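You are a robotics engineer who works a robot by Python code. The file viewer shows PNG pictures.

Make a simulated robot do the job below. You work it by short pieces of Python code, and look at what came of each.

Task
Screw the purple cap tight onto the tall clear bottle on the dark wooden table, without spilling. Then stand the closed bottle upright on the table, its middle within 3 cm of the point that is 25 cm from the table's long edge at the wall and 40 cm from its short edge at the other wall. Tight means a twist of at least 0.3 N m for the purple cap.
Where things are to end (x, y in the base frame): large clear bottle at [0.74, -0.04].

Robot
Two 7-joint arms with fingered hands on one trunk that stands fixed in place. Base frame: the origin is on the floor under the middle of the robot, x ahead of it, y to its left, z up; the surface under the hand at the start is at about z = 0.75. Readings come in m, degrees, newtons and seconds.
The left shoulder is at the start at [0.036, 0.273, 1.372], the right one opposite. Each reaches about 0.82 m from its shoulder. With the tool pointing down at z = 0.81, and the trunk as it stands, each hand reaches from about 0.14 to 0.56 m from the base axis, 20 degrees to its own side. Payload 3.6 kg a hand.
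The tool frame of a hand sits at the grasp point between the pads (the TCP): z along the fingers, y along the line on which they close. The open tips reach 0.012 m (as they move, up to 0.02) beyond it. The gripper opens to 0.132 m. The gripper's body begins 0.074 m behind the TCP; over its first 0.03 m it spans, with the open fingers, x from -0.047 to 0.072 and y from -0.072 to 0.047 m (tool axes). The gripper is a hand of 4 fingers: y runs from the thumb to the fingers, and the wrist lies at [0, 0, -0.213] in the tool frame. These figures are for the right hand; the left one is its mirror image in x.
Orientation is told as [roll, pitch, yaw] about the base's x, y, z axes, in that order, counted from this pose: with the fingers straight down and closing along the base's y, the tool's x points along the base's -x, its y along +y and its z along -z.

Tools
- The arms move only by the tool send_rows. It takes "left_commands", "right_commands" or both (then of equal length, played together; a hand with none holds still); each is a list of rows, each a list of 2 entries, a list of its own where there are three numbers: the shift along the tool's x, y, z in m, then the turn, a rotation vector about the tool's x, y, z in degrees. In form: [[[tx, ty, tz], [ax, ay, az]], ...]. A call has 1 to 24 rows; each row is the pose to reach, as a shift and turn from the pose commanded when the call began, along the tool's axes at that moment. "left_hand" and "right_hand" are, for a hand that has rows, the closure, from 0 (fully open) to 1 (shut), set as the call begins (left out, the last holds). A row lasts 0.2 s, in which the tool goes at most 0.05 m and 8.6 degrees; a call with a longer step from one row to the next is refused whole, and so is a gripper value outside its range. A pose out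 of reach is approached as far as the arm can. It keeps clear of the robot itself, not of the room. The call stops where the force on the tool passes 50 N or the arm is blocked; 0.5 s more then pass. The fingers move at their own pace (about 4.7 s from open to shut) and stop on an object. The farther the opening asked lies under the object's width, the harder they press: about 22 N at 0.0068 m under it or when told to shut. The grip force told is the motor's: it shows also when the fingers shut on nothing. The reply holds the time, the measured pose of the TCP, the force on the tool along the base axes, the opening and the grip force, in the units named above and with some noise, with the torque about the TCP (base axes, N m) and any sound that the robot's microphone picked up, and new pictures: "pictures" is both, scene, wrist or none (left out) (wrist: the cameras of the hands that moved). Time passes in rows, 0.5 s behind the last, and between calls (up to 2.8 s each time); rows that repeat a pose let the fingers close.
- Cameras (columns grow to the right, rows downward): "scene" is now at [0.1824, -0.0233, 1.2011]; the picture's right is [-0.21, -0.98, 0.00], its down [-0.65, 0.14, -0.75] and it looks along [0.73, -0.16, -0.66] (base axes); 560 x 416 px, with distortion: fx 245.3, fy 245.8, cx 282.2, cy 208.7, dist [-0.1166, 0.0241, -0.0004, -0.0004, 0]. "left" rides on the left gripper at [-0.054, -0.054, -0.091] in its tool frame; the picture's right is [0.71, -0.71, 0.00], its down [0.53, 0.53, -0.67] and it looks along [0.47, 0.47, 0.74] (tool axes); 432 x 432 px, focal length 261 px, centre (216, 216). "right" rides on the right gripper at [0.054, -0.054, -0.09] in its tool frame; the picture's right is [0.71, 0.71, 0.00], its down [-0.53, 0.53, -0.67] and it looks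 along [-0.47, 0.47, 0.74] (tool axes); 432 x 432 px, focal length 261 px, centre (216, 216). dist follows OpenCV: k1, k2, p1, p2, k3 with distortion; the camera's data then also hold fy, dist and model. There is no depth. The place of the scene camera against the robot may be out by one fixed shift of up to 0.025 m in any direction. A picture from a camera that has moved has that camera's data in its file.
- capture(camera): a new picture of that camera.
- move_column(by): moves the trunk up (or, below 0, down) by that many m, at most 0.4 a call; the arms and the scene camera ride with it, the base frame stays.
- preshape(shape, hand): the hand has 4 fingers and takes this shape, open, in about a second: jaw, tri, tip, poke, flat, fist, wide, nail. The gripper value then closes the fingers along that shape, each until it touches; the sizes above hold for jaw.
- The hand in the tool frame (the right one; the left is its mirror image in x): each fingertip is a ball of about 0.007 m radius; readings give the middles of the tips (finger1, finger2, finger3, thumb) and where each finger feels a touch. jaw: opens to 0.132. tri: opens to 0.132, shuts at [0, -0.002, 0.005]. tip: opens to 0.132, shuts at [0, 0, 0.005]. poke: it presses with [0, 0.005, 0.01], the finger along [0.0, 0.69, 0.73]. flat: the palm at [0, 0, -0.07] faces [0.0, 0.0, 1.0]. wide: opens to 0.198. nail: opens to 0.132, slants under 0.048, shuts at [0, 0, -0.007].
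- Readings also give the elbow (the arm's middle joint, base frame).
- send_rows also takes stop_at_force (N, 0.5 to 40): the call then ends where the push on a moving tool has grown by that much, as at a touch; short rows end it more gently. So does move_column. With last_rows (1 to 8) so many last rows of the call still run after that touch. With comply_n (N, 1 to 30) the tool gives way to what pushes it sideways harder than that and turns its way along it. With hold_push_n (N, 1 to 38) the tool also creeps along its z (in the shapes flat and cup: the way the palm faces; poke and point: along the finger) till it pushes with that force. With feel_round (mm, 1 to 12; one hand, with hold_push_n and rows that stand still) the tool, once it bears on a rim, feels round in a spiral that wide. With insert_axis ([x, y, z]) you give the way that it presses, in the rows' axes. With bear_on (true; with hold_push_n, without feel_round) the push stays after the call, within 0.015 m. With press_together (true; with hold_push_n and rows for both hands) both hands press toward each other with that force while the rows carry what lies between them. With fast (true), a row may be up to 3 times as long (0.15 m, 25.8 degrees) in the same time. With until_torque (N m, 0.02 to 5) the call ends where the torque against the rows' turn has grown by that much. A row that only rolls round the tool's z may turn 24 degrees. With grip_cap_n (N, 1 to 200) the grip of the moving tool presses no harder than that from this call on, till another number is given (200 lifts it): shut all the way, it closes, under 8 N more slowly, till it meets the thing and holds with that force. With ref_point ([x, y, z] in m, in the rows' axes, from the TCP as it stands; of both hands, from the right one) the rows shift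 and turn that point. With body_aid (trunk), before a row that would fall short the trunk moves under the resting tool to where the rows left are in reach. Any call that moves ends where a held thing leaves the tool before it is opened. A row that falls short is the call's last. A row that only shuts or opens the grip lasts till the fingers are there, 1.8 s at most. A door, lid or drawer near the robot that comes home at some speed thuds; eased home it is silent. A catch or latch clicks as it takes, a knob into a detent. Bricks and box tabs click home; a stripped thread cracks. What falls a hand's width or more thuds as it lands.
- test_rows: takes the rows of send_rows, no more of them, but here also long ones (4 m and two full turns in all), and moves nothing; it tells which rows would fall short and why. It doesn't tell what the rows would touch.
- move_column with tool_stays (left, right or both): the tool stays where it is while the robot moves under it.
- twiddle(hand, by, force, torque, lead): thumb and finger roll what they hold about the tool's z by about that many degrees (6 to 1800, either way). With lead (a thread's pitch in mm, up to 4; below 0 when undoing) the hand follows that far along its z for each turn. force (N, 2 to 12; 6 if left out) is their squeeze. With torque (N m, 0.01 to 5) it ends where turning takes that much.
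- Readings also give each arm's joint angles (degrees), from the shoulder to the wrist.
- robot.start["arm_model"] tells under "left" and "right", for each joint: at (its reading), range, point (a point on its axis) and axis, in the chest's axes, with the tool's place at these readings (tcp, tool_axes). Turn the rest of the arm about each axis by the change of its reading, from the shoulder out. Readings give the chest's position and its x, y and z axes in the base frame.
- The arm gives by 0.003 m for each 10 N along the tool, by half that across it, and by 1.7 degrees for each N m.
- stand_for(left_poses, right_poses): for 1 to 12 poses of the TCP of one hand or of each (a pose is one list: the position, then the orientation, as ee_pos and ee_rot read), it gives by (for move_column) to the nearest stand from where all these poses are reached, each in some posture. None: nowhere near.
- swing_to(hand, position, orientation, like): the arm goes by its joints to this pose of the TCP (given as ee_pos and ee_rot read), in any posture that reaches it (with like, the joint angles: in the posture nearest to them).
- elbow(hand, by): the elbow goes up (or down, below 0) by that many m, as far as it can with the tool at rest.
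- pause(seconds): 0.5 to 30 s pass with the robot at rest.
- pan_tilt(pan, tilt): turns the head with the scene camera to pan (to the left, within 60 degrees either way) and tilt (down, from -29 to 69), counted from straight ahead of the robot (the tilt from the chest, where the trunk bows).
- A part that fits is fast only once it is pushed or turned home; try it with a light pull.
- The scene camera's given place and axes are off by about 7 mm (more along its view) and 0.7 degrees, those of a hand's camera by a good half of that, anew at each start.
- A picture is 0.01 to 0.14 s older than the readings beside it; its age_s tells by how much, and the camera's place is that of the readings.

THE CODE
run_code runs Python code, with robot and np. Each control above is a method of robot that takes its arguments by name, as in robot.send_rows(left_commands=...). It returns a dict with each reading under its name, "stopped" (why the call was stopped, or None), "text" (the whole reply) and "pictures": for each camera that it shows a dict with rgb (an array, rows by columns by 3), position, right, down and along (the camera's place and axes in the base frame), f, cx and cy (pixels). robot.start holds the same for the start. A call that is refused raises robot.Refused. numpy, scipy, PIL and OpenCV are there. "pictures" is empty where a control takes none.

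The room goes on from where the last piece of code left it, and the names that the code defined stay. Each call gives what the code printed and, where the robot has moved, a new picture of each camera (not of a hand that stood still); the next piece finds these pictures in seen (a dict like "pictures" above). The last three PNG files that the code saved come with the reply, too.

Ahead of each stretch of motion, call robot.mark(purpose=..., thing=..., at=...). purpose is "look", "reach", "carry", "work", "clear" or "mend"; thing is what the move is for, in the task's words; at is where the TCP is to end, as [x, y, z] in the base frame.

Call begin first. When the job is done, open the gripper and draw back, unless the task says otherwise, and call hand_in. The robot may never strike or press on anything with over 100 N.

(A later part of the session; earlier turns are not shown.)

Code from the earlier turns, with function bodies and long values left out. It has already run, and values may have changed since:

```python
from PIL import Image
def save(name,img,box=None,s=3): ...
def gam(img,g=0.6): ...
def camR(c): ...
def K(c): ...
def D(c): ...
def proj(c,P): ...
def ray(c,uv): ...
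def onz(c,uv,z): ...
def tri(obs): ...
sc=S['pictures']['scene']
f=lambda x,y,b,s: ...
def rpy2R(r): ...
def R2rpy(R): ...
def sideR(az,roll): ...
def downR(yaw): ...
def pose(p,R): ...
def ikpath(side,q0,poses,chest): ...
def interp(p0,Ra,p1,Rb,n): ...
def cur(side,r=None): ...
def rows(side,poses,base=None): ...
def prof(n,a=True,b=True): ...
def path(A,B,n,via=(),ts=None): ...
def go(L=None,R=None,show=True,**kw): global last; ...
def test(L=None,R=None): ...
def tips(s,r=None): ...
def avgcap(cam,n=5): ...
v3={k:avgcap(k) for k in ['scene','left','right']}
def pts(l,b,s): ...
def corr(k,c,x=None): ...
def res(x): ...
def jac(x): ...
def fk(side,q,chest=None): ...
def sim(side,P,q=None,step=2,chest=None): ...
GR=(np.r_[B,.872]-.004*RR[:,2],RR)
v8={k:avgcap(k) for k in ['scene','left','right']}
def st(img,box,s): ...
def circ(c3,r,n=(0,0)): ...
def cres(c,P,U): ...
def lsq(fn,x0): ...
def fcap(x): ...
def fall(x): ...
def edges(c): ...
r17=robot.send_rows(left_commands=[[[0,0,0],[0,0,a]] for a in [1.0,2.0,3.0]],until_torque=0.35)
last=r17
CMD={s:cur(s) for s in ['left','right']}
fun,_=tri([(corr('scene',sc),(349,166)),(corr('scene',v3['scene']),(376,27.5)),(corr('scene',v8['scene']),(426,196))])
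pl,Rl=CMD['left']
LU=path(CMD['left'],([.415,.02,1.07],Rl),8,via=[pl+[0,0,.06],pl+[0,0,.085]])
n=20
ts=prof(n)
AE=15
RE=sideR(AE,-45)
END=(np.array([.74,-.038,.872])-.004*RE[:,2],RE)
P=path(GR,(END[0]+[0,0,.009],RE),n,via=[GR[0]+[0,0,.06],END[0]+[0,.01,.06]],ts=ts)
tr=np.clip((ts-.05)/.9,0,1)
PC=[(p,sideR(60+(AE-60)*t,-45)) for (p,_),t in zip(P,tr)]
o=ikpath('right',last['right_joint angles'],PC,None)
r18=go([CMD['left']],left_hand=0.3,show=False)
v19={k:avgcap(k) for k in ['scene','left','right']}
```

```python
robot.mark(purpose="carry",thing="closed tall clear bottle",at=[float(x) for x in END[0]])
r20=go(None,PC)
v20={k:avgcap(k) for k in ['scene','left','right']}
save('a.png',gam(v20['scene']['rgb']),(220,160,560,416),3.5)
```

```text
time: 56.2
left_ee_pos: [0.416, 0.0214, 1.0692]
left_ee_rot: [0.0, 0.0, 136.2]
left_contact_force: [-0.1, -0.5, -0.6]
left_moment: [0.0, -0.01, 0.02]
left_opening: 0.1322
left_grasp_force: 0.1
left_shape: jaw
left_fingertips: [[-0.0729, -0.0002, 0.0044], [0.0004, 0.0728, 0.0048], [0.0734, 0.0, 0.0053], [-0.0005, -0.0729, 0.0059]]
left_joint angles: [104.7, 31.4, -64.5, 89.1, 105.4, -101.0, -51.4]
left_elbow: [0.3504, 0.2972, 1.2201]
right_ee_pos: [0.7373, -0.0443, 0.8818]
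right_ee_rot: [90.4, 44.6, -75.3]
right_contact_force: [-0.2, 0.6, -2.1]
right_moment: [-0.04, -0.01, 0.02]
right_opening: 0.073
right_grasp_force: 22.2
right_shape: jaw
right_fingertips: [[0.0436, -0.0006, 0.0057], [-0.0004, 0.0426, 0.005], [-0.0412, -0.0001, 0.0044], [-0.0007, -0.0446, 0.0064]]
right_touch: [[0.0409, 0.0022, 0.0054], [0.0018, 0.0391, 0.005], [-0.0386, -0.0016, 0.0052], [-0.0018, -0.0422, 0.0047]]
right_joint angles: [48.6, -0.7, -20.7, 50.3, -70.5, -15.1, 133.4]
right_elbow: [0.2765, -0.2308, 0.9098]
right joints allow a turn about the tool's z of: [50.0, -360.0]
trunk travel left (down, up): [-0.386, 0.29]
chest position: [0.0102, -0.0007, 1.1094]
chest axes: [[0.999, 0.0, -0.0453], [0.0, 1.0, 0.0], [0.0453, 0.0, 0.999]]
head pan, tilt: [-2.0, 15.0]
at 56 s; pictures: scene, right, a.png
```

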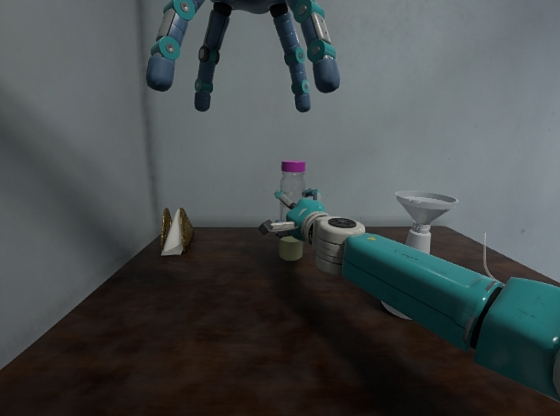

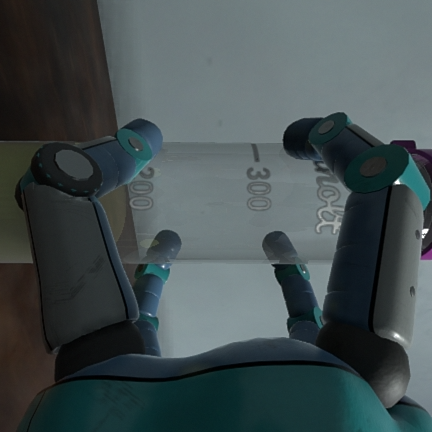

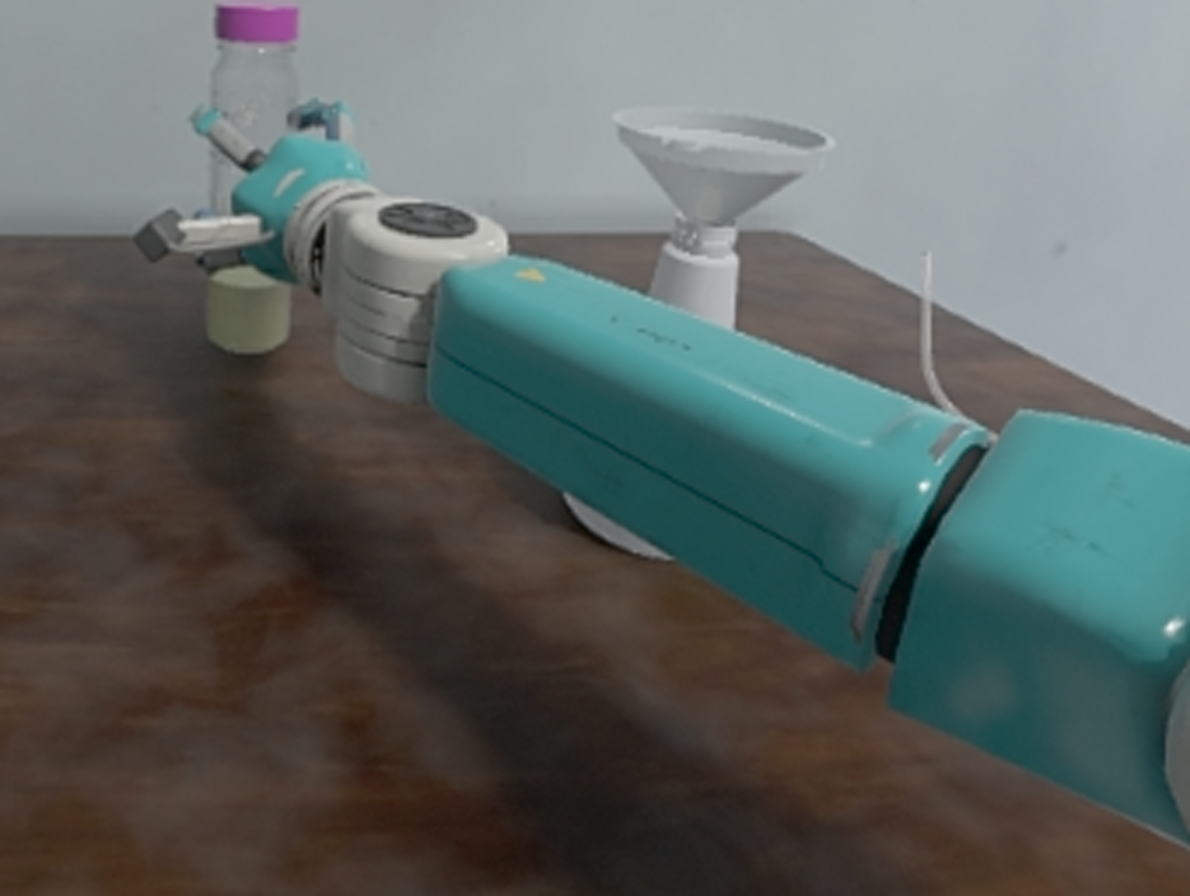

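```python
c0=CMD['right'][0]
r21=go(None,[(c0-[0,0,.002*(i+1)],RE) for i in range(9)],stop_at_force=3)
```

```text
time: 58.4
left_ee_pos: [0.4157, 0.0215, 1.0692]
left_ee_rot: [0.0, 0.0, 136.2]
left_contact_force: [0.8, -0.6, 0.0]
left_moment: [-0.02, 0.02, 0.0]
left_opening: 0.1322
left_grasp_force: 0.0
left_shape: jaw
left_fingertips: [[-0.0729, -0.0002, 0.0044], [0.0004, 0.0728, 0.0048], [0.0734, 0.0, 0.0053], [-0.0005, -0.0729, 0.0059]]
left_joint angles: [104.7, 31.4, -64.5, 89.0, 105.4, -101.0, -51.4]
left_elbow: [0.3504, 0.2972, 1.2201]
right_ee_pos: [0.737, -0.0454, 0.8694]
right_ee_rot: [90.4, 44.7, -75.4]
right_contact_force: [-0.4, -0.5, 1.1]
right_moment: [0.0, 0.02, -0.02]
right_opening: 0.073
right_grasp_force: 22.2
right_shape: jaw
right_fingertips: [[0.0436, -0.0006, 0.0057], [-0.0004, 0.0426, 0.005], [-0.0412, -0.0001, 0.0044], [-0.0007, -0.0446, 0.0064]]
right_touch: [[0.0412, 0.0021, 0.0049], [0.0007, 0.0397, 0.0051], [-0.0394, -0.0029, 0.0047], [-0.001, -0.0421, 0.0054]]
right_joint angles: [48.8, -1.0, -20.8, 47.4, -80.0, -14.8, 143.2]
right_elbow: [0.2755, -0.2298, 0.9073]
right joints allow a turn about the tool's z of: [30.0, -360.0]
trunk travel left (down, up): [-0.386, 0.29]
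chest position: [0.0099, -0.0007, 1.1094]
chest axes: [[0.999, 0.0, -0.045], [0.0, 1.0, 0.0], [0.045, 0.0, 0.999]]
head pan, tilt: [-2.0, 15.0]
stopped in row 8 (right hand): the force on the tool changed by as much as was asked; the commanded pose now lies on the row's line, as far along as the tool got
at 58 s; pictures: scene, right
```

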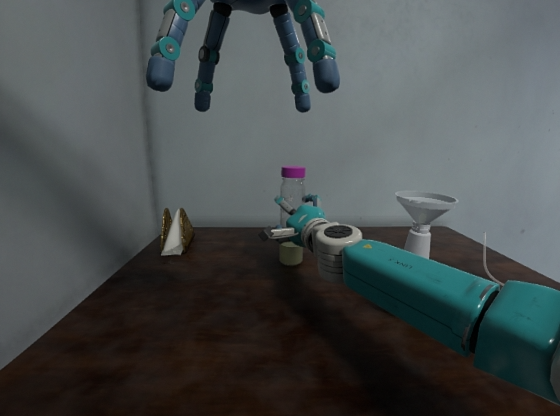

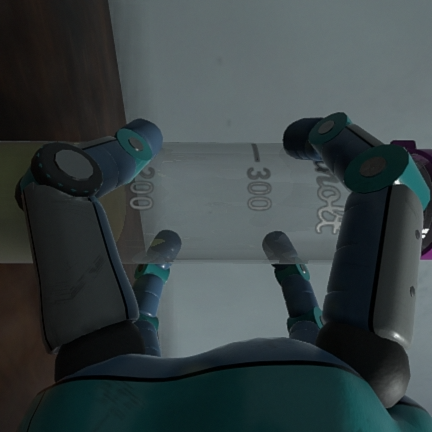

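```python
pr,Rr=CMD['right']
BK=path(CMD['right'],([.612,-.062,.89],sideR(20,-45)),9,via=[pr-.07*Rr[:,2]])
sim('right',BK);test(None,BK)
robot.mark(purpose="clear",thing="closed tall clear bottle",at=[.612,-.062,.89])
r22=go(None,[CMD['right']],right_hand=0.0,show=False);print(r22['right_opening'],r22.get('right_touch'),r22['stopped'])
if r22['right_opening']>.11: r23=go(None,BK)
v23={k:avgcap(k) for k in ['scene','left','right']}
save('a.png',gam(v23['scene']['rgb']),(140,140,560,416),3)
save('b.png',gam(v23['right']['rgb']),(0,0,432,230),3)
```

```text
right [ 0.732 -0.047  0.869] [ 48.  -1. -21.  49. -80. -15. 143.] 0.0001 [ 0.2703 -0.2316  0.9047]
right [ 0.706 -0.053  0.87 ] [ 41.   1. -23.  61. -60. -15. 122.] 0.0 [ 0.2477 -0.2506  0.8796]
right [ 0.664 -0.059  0.876] [ 35.   8. -31.  76. -45. -22. 113.] 0.0001 [ 0.2258 -0.2924  0.8605]
right [ 0.627 -0.062  0.885] [ 31.  13. -35.  88. -38. -27. 109.] 0.0 [ 0.2095 -0.3213  0.8521]
right [ 0.612 -0.062  0.89 ] [ 30.  15. -37.  92. -36. -29. 107.] 0.0001 [ 0.2034 -0.3317  0.8499]
every row is in reach
right fingertips at the last pose, as now bent (base frame): [[0.606, -0.03, 0.921], [0.627, -0.088, 0.921], [0.626, -0.087, 0.861], [0.606, -0.03, 0.859]]
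0.1314 None None
time: 62.3
left_ee_pos: [0.4158, 0.0215, 1.0692]
left_ee_rot: [0.0, 0.0, 136.2]
left_contact_force: [0.4, 0.0, 0.2]
left_moment: [0.01, 0.02, 0.03]
left_opening: 0.1322
left_grasp_force: 0.0
left_shape: jaw
left_fingertips: [[-0.0729, -0.0002, 0.0044], [0.0004, 0.0728, 0.0048], [0.0734, 0.0, 0.0053], [-0.0005, -0.0729, 0.0059]]
left_joint angles: [104.6, 31.4, -64.5, 89.1, 105.3, -101.0, -51.4]
left_elbow: [0.3504, 0.2972, 1.2201]
right_ee_pos: [0.6136, -0.0621, 0.8902]
right_ee_rot: [90.0, 45.1, -70.2]
right_contact_force: [0.2, 0.4, 0.3]
right_moment: [0.0, -0.01, -0.01]
right_opening: 0.1313
right_grasp_force: 0.1
right_shape: jaw
right_fingertips: [[0.0726, -0.001, 0.0045], [0.0004, 0.0728, 0.0048], [-0.0729, -0.0001, 0.0049], [-0.0004, -0.0726, 0.0064]]
right_joint angles: [30.0, 15.7, -37.0, 92.9, -35.9, -29.7, 107.6]
right_elbow: [0.205, -0.3347, 0.8496]
right joints allow a turn about the tool's z of: [100.0, -360.0]
trunk travel left (down, up): [-0.386, 0.29]
chest position: [0.0099, -0.0007, 1.1097]
chest axes: [[0.999, 0.0, -0.0449], [0.0, 1.0, 0.0], [0.0449, 0.0, 0.999]]
head pan, tilt: [-2.0, 15.0]
at 62 s; pictures: scene, right, a.png, b.png
```

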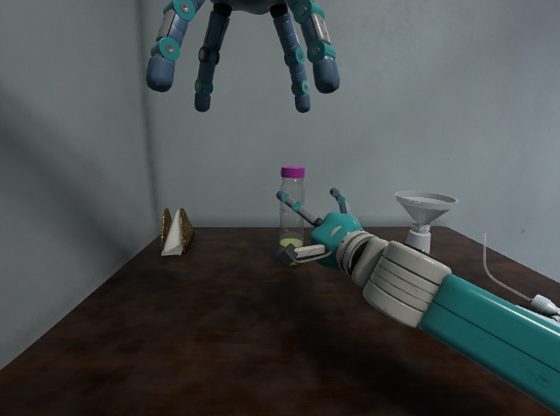

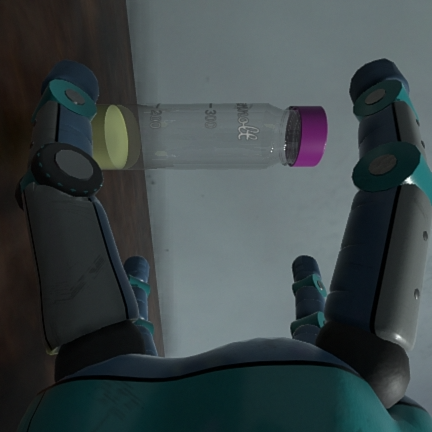

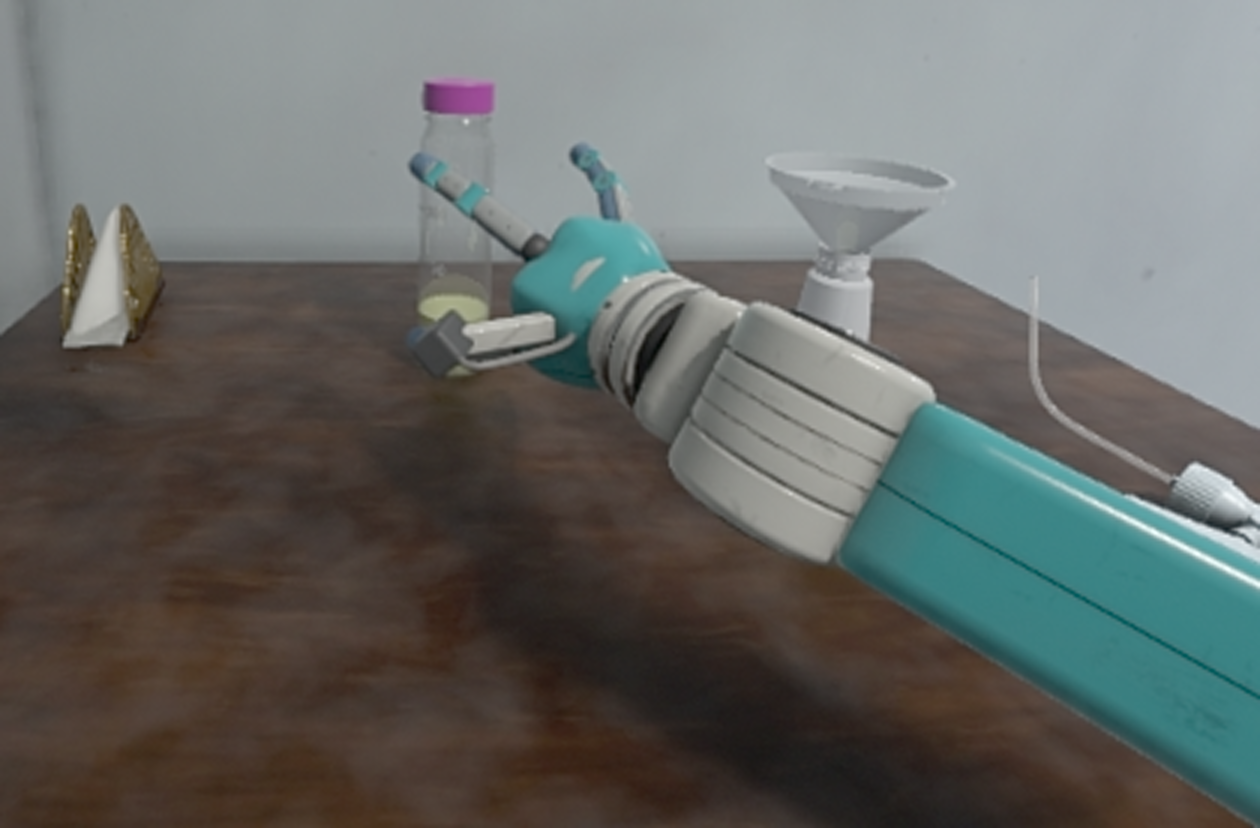

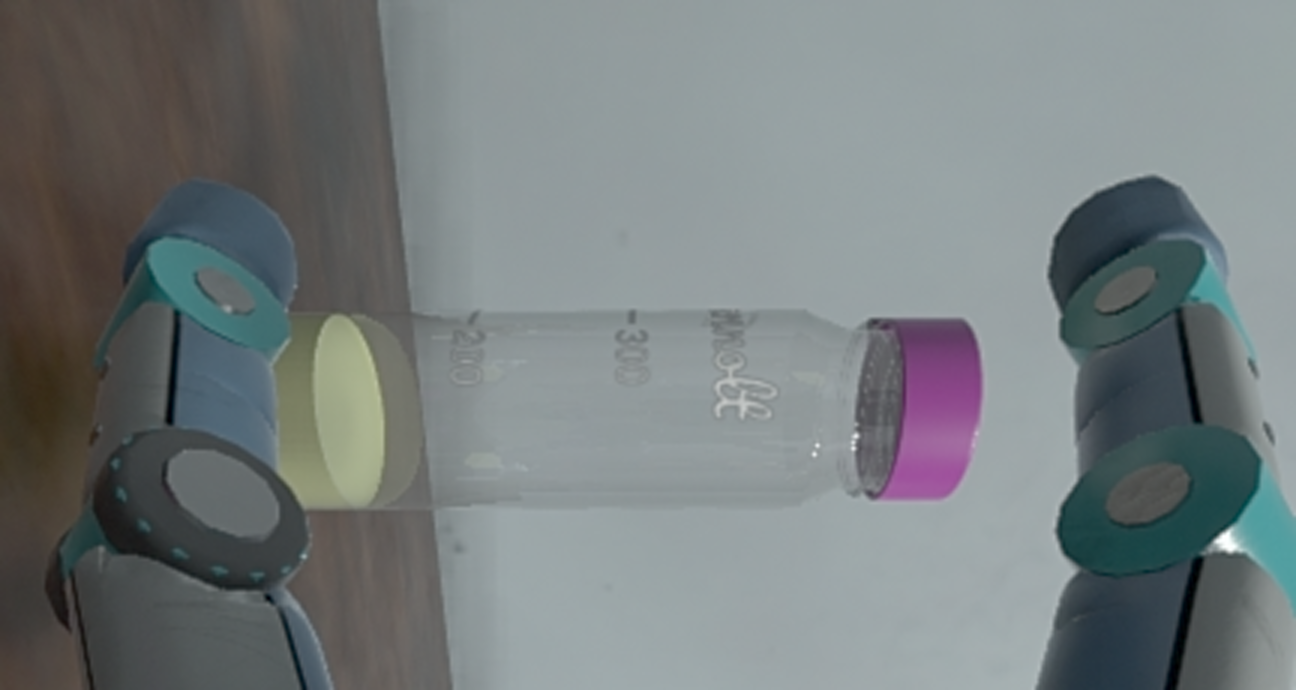

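```python
c=corr('right',v23['right'])
U=pts([(338,314),(314,380),(325,465),(362,506),(385,430),(372,355)],(0,0),3)
print(lsq(lambda x:cres(c,circ(x,.0272),U),[.74,-.04,.8]))
print(tri([(c,f(349,410,(0,0),3)),(corr('scene',v23['scene']),f(453,308,(140,140),3))]))
print('back edge',onz(c,f(378,5,(0,0),3),.752),onz(c,f(453,680,(0,0),3),.752))
print(tips('right'))
```

```text
(array([ 0.7403, -0.0454,  0.7991]), np.float64(0.37708544954555334))
(array([ 0.6316, -0.0346,  0.8377]), [0.0005645736836032414, 0.0005645736836032233])
back edge [0.9839 0.1265 0.752 ] [ 0.9875 -0.2458  0.752 ]
[[ 0.6002 -0.0117  0.9409]
 [ 0.6355 -0.1087  0.9419]
 [ 0.6356 -0.1088  0.8385]
 [ 0.6023 -0.0118  0.8387]]
at 62 s; pictures: none, as the robot has not moved
```

Request:
hand_in()

```text
Handed in.
```

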